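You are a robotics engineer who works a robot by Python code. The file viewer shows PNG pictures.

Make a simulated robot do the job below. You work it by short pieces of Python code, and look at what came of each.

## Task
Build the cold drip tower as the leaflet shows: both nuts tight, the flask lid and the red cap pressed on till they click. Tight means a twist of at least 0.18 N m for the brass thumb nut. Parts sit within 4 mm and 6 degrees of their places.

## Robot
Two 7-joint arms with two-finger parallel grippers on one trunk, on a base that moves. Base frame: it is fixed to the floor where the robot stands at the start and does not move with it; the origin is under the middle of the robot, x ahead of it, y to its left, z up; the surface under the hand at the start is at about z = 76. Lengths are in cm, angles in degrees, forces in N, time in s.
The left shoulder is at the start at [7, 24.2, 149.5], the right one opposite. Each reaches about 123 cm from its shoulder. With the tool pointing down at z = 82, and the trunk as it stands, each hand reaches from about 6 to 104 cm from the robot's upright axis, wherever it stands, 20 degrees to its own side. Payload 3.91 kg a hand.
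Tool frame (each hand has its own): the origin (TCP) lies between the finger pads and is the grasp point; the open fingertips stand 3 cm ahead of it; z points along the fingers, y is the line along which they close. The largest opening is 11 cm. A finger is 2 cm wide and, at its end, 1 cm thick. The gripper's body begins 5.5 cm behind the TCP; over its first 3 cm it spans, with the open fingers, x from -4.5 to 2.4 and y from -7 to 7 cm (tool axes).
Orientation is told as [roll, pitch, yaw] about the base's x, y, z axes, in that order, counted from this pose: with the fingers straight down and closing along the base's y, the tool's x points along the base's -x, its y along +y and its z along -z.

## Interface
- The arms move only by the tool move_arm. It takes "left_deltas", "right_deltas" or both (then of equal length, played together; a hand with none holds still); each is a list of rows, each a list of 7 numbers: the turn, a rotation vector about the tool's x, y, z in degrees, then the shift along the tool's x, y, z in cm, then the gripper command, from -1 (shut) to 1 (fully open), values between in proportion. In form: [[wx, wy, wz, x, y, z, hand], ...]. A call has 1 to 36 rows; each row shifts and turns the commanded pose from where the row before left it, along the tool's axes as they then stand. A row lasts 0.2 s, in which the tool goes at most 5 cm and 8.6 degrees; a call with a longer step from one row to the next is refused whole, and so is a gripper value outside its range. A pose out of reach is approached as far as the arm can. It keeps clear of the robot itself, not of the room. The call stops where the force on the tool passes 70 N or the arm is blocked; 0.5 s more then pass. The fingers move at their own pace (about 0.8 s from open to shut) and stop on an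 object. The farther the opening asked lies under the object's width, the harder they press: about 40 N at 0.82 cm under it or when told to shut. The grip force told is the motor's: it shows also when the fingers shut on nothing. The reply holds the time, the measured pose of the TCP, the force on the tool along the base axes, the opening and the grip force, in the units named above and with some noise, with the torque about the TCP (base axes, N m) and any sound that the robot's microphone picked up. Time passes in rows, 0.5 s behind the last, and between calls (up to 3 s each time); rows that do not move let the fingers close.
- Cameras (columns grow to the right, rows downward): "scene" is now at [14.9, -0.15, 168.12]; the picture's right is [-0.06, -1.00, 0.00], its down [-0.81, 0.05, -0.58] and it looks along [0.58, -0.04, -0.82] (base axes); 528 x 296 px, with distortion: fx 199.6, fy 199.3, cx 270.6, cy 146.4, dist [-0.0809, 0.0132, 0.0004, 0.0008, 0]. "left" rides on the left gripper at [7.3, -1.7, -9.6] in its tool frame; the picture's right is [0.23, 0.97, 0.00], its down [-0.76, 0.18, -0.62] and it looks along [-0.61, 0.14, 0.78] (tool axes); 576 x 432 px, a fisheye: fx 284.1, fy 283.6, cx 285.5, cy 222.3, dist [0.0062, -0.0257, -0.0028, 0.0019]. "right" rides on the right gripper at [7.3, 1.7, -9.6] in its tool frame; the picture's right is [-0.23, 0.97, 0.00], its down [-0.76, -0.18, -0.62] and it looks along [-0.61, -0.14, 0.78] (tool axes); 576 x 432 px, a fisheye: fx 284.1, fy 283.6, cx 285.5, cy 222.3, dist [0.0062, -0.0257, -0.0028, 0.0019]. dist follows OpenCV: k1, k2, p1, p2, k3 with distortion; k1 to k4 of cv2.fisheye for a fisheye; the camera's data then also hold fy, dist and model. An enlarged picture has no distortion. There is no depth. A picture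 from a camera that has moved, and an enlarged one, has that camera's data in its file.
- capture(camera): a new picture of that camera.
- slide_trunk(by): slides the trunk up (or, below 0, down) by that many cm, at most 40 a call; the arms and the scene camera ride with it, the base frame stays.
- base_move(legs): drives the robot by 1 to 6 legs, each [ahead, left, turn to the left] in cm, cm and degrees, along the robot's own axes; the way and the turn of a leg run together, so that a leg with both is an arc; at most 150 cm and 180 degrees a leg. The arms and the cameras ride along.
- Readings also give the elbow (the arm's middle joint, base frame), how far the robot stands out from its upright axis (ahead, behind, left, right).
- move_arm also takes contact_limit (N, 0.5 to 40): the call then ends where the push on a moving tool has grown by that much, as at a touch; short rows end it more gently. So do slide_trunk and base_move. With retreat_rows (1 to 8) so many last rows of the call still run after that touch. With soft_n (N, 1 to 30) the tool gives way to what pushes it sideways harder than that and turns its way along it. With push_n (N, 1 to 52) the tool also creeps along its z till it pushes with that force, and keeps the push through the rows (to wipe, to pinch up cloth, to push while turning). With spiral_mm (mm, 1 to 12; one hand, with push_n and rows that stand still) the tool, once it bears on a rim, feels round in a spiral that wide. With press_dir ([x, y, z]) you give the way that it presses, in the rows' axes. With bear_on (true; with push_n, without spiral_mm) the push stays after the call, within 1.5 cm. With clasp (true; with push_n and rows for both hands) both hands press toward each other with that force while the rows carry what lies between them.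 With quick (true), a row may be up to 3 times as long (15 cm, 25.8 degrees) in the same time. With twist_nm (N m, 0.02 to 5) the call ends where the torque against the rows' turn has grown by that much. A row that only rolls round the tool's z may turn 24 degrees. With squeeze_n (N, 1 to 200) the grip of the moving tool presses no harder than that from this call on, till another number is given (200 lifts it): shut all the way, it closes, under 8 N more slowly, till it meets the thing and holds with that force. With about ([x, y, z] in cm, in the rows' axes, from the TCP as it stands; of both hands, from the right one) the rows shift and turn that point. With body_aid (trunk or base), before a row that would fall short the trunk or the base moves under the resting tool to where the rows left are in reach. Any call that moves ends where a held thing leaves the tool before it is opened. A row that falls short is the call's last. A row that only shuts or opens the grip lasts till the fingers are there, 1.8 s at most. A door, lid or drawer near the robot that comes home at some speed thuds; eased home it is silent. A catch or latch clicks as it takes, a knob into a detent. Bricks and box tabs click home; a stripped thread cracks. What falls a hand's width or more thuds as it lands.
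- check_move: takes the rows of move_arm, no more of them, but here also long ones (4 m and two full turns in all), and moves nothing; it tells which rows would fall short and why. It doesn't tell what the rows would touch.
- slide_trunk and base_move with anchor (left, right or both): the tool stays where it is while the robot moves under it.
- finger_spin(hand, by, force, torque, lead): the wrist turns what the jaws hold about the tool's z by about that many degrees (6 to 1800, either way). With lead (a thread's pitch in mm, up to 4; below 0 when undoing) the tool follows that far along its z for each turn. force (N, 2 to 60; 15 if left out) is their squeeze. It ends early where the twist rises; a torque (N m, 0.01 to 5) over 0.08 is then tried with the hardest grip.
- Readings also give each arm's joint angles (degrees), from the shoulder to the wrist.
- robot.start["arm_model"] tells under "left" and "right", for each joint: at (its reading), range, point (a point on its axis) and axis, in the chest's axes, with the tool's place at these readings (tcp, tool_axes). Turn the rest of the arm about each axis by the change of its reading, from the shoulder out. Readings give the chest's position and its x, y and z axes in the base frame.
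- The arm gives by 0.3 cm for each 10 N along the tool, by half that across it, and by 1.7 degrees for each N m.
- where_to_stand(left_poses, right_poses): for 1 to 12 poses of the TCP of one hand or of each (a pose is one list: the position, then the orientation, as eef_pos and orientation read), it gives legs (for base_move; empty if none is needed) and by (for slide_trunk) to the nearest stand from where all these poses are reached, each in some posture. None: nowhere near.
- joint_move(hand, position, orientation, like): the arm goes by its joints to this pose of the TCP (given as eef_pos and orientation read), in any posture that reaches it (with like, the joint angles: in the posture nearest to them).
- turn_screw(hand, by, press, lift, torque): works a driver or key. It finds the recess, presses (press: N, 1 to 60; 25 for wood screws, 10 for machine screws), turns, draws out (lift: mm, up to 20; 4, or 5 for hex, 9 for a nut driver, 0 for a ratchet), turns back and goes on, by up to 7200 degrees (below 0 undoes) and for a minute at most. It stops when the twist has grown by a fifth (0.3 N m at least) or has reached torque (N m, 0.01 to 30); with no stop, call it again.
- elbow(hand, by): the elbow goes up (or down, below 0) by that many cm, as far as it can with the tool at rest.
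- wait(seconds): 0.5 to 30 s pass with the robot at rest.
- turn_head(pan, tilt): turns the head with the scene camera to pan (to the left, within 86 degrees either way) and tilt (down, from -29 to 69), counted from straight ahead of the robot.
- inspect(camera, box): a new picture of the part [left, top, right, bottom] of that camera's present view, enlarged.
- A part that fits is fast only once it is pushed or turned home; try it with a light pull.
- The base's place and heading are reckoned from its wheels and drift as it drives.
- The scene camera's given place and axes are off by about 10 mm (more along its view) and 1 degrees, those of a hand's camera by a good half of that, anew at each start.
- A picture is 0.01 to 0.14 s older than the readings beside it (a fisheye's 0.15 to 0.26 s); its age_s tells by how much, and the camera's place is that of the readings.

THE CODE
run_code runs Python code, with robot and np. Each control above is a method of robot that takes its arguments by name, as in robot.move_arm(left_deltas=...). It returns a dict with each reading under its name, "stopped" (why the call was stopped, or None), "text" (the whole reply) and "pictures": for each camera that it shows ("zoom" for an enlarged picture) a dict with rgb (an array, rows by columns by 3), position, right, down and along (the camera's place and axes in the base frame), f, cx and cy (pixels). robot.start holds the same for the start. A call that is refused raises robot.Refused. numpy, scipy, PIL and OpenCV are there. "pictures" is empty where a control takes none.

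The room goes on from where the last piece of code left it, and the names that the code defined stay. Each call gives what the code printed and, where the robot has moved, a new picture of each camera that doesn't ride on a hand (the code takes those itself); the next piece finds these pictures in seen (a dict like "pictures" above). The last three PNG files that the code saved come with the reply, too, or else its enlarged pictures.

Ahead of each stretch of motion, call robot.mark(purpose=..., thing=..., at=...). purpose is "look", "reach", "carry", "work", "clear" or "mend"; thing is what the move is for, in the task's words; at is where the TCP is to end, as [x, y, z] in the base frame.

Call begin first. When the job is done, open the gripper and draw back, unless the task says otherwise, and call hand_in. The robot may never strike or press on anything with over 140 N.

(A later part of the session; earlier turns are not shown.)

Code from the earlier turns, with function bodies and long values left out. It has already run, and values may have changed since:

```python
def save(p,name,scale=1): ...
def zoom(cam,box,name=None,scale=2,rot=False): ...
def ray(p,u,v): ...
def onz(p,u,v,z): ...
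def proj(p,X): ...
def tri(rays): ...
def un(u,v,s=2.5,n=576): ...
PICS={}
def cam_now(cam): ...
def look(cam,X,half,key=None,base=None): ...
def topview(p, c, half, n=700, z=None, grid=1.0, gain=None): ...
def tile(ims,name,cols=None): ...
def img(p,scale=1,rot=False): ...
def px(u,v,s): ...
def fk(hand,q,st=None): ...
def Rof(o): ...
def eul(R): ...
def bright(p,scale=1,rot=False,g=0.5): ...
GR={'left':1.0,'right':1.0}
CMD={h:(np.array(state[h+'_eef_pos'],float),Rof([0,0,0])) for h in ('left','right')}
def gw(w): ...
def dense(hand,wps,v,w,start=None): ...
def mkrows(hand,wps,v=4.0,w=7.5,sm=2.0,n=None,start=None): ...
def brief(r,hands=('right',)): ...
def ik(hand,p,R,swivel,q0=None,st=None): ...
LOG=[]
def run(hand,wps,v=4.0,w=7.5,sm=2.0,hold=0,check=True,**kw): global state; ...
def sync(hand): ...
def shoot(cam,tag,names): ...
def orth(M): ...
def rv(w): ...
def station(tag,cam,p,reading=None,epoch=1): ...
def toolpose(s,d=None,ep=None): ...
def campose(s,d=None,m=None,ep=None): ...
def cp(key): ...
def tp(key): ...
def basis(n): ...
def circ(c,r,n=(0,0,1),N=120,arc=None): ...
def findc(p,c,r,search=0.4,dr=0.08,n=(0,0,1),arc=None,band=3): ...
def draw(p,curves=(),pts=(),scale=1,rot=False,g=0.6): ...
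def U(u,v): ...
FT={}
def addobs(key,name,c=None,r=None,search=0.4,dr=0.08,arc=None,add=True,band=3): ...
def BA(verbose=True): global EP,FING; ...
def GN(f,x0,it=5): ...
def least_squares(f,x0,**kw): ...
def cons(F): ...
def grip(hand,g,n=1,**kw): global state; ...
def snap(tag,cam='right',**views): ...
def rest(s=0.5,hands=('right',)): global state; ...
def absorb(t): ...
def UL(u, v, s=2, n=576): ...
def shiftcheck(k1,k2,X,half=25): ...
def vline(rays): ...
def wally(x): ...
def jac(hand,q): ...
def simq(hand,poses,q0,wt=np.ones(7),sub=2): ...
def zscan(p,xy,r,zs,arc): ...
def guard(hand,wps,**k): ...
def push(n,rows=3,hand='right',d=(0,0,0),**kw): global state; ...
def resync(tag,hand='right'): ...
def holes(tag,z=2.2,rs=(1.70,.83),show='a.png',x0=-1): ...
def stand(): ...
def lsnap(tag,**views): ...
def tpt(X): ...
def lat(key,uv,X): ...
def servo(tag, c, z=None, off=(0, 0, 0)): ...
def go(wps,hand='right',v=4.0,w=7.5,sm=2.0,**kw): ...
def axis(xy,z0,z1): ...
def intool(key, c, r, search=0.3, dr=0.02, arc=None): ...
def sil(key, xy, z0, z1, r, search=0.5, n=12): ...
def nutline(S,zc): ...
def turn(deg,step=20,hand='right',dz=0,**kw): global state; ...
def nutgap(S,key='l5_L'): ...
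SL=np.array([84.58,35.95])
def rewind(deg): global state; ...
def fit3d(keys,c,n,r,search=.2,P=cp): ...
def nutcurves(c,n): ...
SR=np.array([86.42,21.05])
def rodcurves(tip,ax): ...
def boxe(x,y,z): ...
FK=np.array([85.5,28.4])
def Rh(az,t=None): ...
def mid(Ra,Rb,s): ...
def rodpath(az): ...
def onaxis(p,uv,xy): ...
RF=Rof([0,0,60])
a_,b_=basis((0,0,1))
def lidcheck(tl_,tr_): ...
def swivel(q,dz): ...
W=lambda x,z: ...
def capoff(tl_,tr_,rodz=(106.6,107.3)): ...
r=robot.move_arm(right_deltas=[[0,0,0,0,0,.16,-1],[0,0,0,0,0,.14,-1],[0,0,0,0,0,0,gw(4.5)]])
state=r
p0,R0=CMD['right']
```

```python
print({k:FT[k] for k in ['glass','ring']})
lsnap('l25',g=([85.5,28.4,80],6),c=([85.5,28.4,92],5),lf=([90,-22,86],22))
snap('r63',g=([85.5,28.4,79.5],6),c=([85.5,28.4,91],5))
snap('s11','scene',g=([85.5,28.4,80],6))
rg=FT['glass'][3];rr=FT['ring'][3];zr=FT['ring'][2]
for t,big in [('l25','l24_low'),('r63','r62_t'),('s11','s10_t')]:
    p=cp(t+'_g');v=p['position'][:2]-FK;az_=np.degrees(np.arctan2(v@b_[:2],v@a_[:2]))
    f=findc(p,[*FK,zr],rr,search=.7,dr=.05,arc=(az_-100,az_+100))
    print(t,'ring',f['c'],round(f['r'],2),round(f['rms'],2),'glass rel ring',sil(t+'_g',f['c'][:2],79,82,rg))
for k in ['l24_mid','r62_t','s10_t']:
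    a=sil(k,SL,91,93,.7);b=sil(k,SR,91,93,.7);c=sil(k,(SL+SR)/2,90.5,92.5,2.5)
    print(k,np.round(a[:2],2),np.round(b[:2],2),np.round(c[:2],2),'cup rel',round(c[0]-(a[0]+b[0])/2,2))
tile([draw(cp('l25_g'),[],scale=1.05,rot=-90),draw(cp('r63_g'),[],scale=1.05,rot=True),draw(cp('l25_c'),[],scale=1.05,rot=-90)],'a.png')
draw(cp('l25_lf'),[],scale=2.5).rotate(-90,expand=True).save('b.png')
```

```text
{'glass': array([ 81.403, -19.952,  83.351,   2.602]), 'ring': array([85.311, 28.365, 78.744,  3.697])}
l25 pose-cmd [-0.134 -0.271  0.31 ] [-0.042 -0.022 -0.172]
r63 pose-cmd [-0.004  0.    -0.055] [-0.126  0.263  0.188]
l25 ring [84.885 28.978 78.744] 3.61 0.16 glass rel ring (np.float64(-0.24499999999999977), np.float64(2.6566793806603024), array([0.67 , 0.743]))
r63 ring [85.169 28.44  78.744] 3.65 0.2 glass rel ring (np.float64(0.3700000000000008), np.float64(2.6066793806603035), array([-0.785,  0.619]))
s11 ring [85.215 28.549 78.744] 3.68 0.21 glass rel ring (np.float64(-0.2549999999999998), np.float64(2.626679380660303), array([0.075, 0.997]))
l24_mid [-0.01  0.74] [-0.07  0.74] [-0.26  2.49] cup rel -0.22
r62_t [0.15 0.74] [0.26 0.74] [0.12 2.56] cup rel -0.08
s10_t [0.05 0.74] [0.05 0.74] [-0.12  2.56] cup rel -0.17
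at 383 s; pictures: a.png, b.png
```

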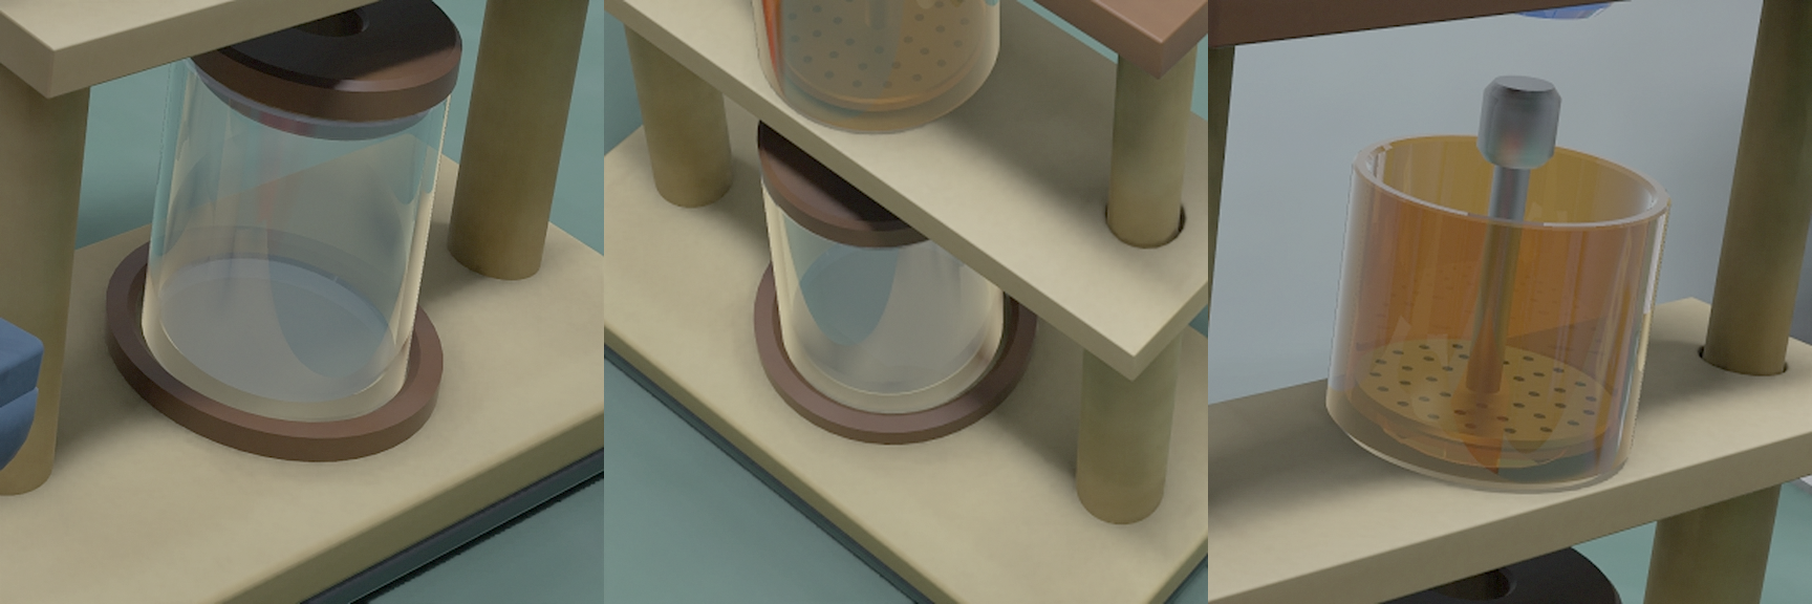

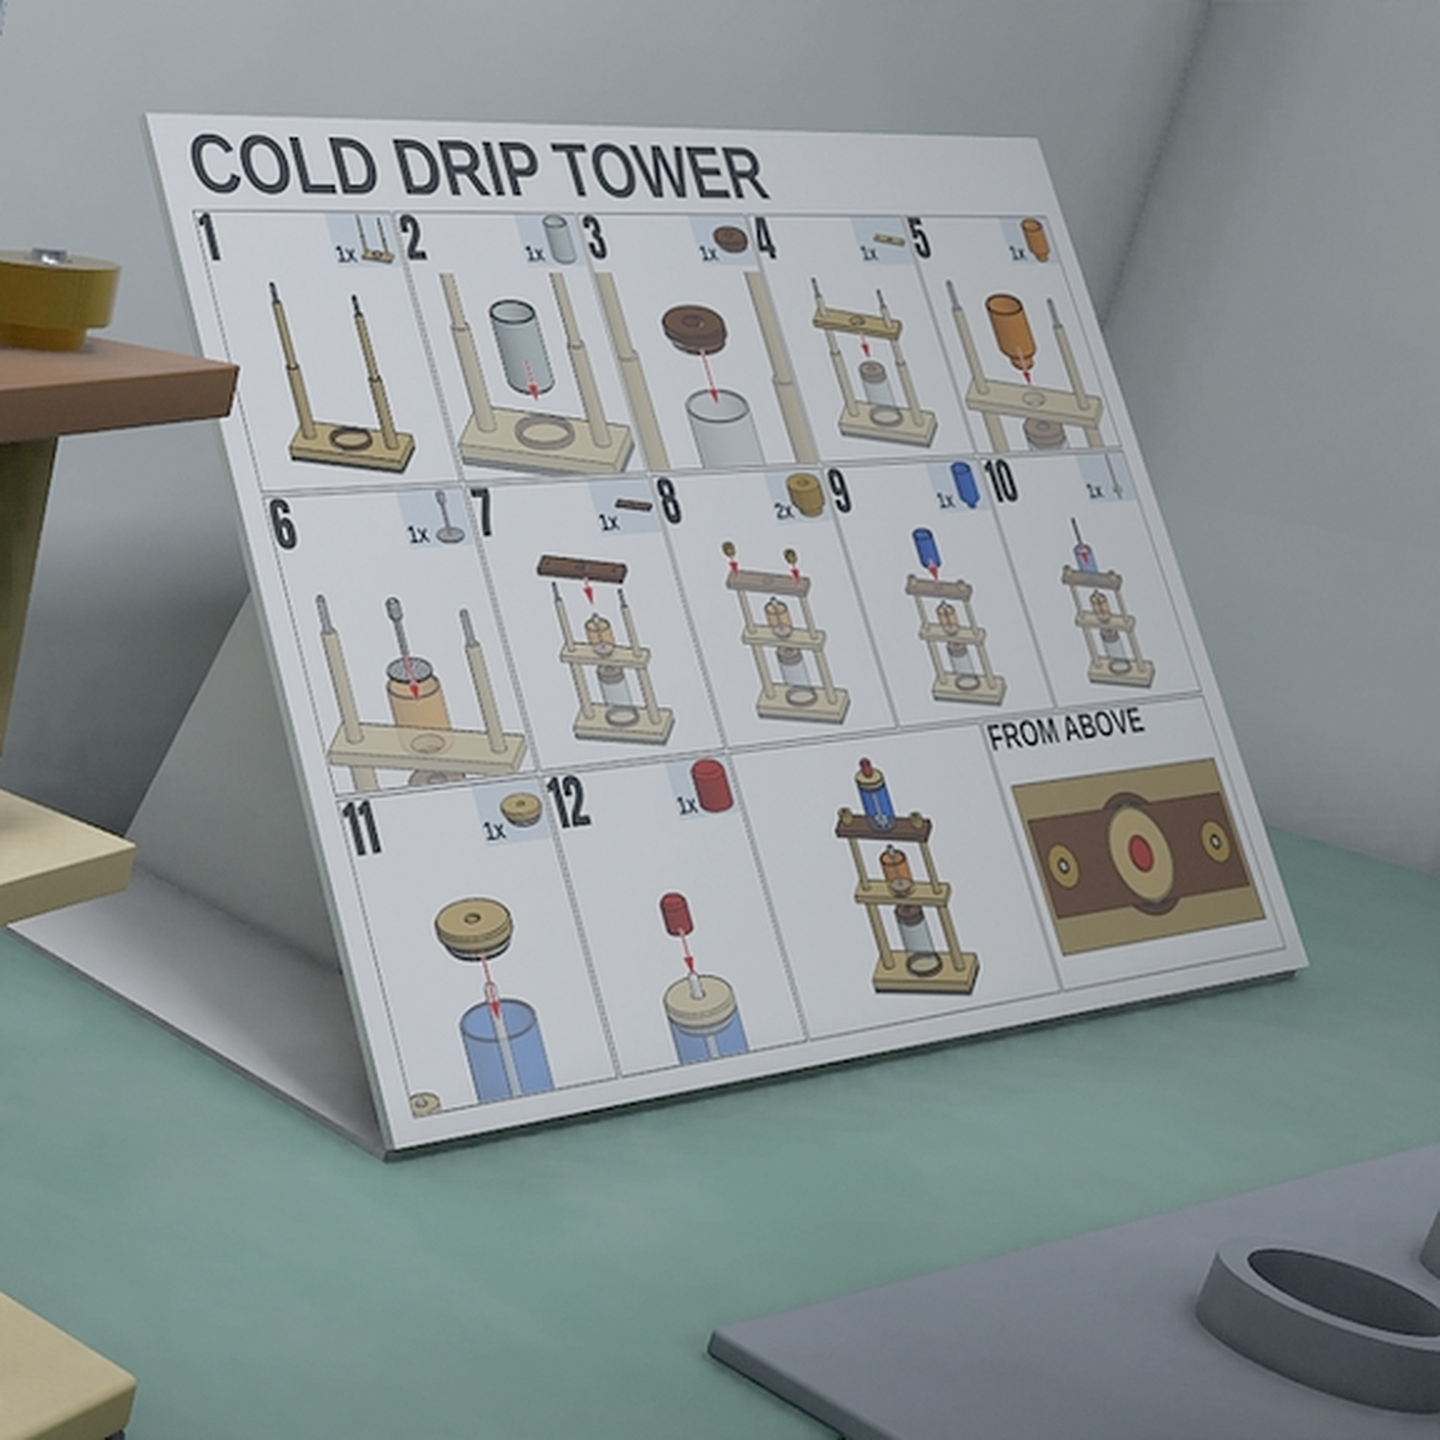

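```python
for t in ['l25','r63','s11']:
    p=cp(t+'_g');v=p['position'][:2]-FK;az_=np.degrees(np.arctan2(v@b_[:2],v@a_[:2]))
    f=findc(p,[*FK,zr],rr,search=.7,dr=.05,arc=(az_-100,az_+100))
    print(t,'glass rel ring',[np.round(sil(t+'_g',f['c'][:2],79.5,82,r_)[:2],2) for r_ in (2.78,2.86)])
for k in ['l24_mid','r62_t','s10_t']:
    a=sil(k,SL,91,93,.74);b=sil(k,SR,91,93,.74)
    print(k,[(round(c[0]-(a[0]+b[0])/2,2),round(c[1],2)) for c in [sil(k,(SL+SR)/2,90.5,92.5,r_) for r_ in (2.62,2.72,2.84)]])
for k in ['l24_top','s10_t']:
    a=sil(k,SL,100,100.6,1.2);b=sil(k,SR,100,100.6,1.2);m=(a[0]+b[0])/2
    print(k,np.round(a[:2],2),np.round(b[:2],2),'flask',round(sil(k,(SL+SR)/2,101,104,2.85)[0]-m,2),'lid',round(sil(k,(SL+SR)/2,105.9,106.2,2.9)[0]-m,2),'cap',round(sil(k,(SL+SR)/2,107.3,108.3,1.1)[0]-m,2))
print([l for t in LOG for l in t.split('\n') if l.startswith('heard')])
```

```text
l25 glass rel ring [array([-0.06,  2.84]), array([-0.05,  2.84])]
r63 glass rel ring [array([0.13, 2.84]), array([0.1 , 2.87])]
s11 glass rel ring [array([0.02, 2.84]), array([0.02, 2.89])]
l24_mid [(np.float64(-0.07), np.float64(2.64)), (np.float64(-0.07), np.float64(2.66)), (np.float64(0.1), np.float64(2.81))]
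r62_t [(np.float64(-0.1), np.float64(2.59)), (np.float64(-0.01), np.float64(2.69)), (np.float64(-0.39), np.float64(2.88))]
s10_t [(np.float64(-0.03), np.float64(2.68)), (np.float64(-0.02), np.float64(2.71)), (np.float64(0.03), np.float64(2.78))]
l24_top [-0.44  1.16] [-0.03  1.26] flask 0.1 lid 0.1 cap 0.04
s10_t [0.02 1.15] [0.03 1.21] flask -0.16 lid -0.13 cap -0.15
['heard: snap', 'heard: snap']
at 383 s; pictures: none, as the robot has not moved
```

Request:
hand_in()

```text
Handed in.
```

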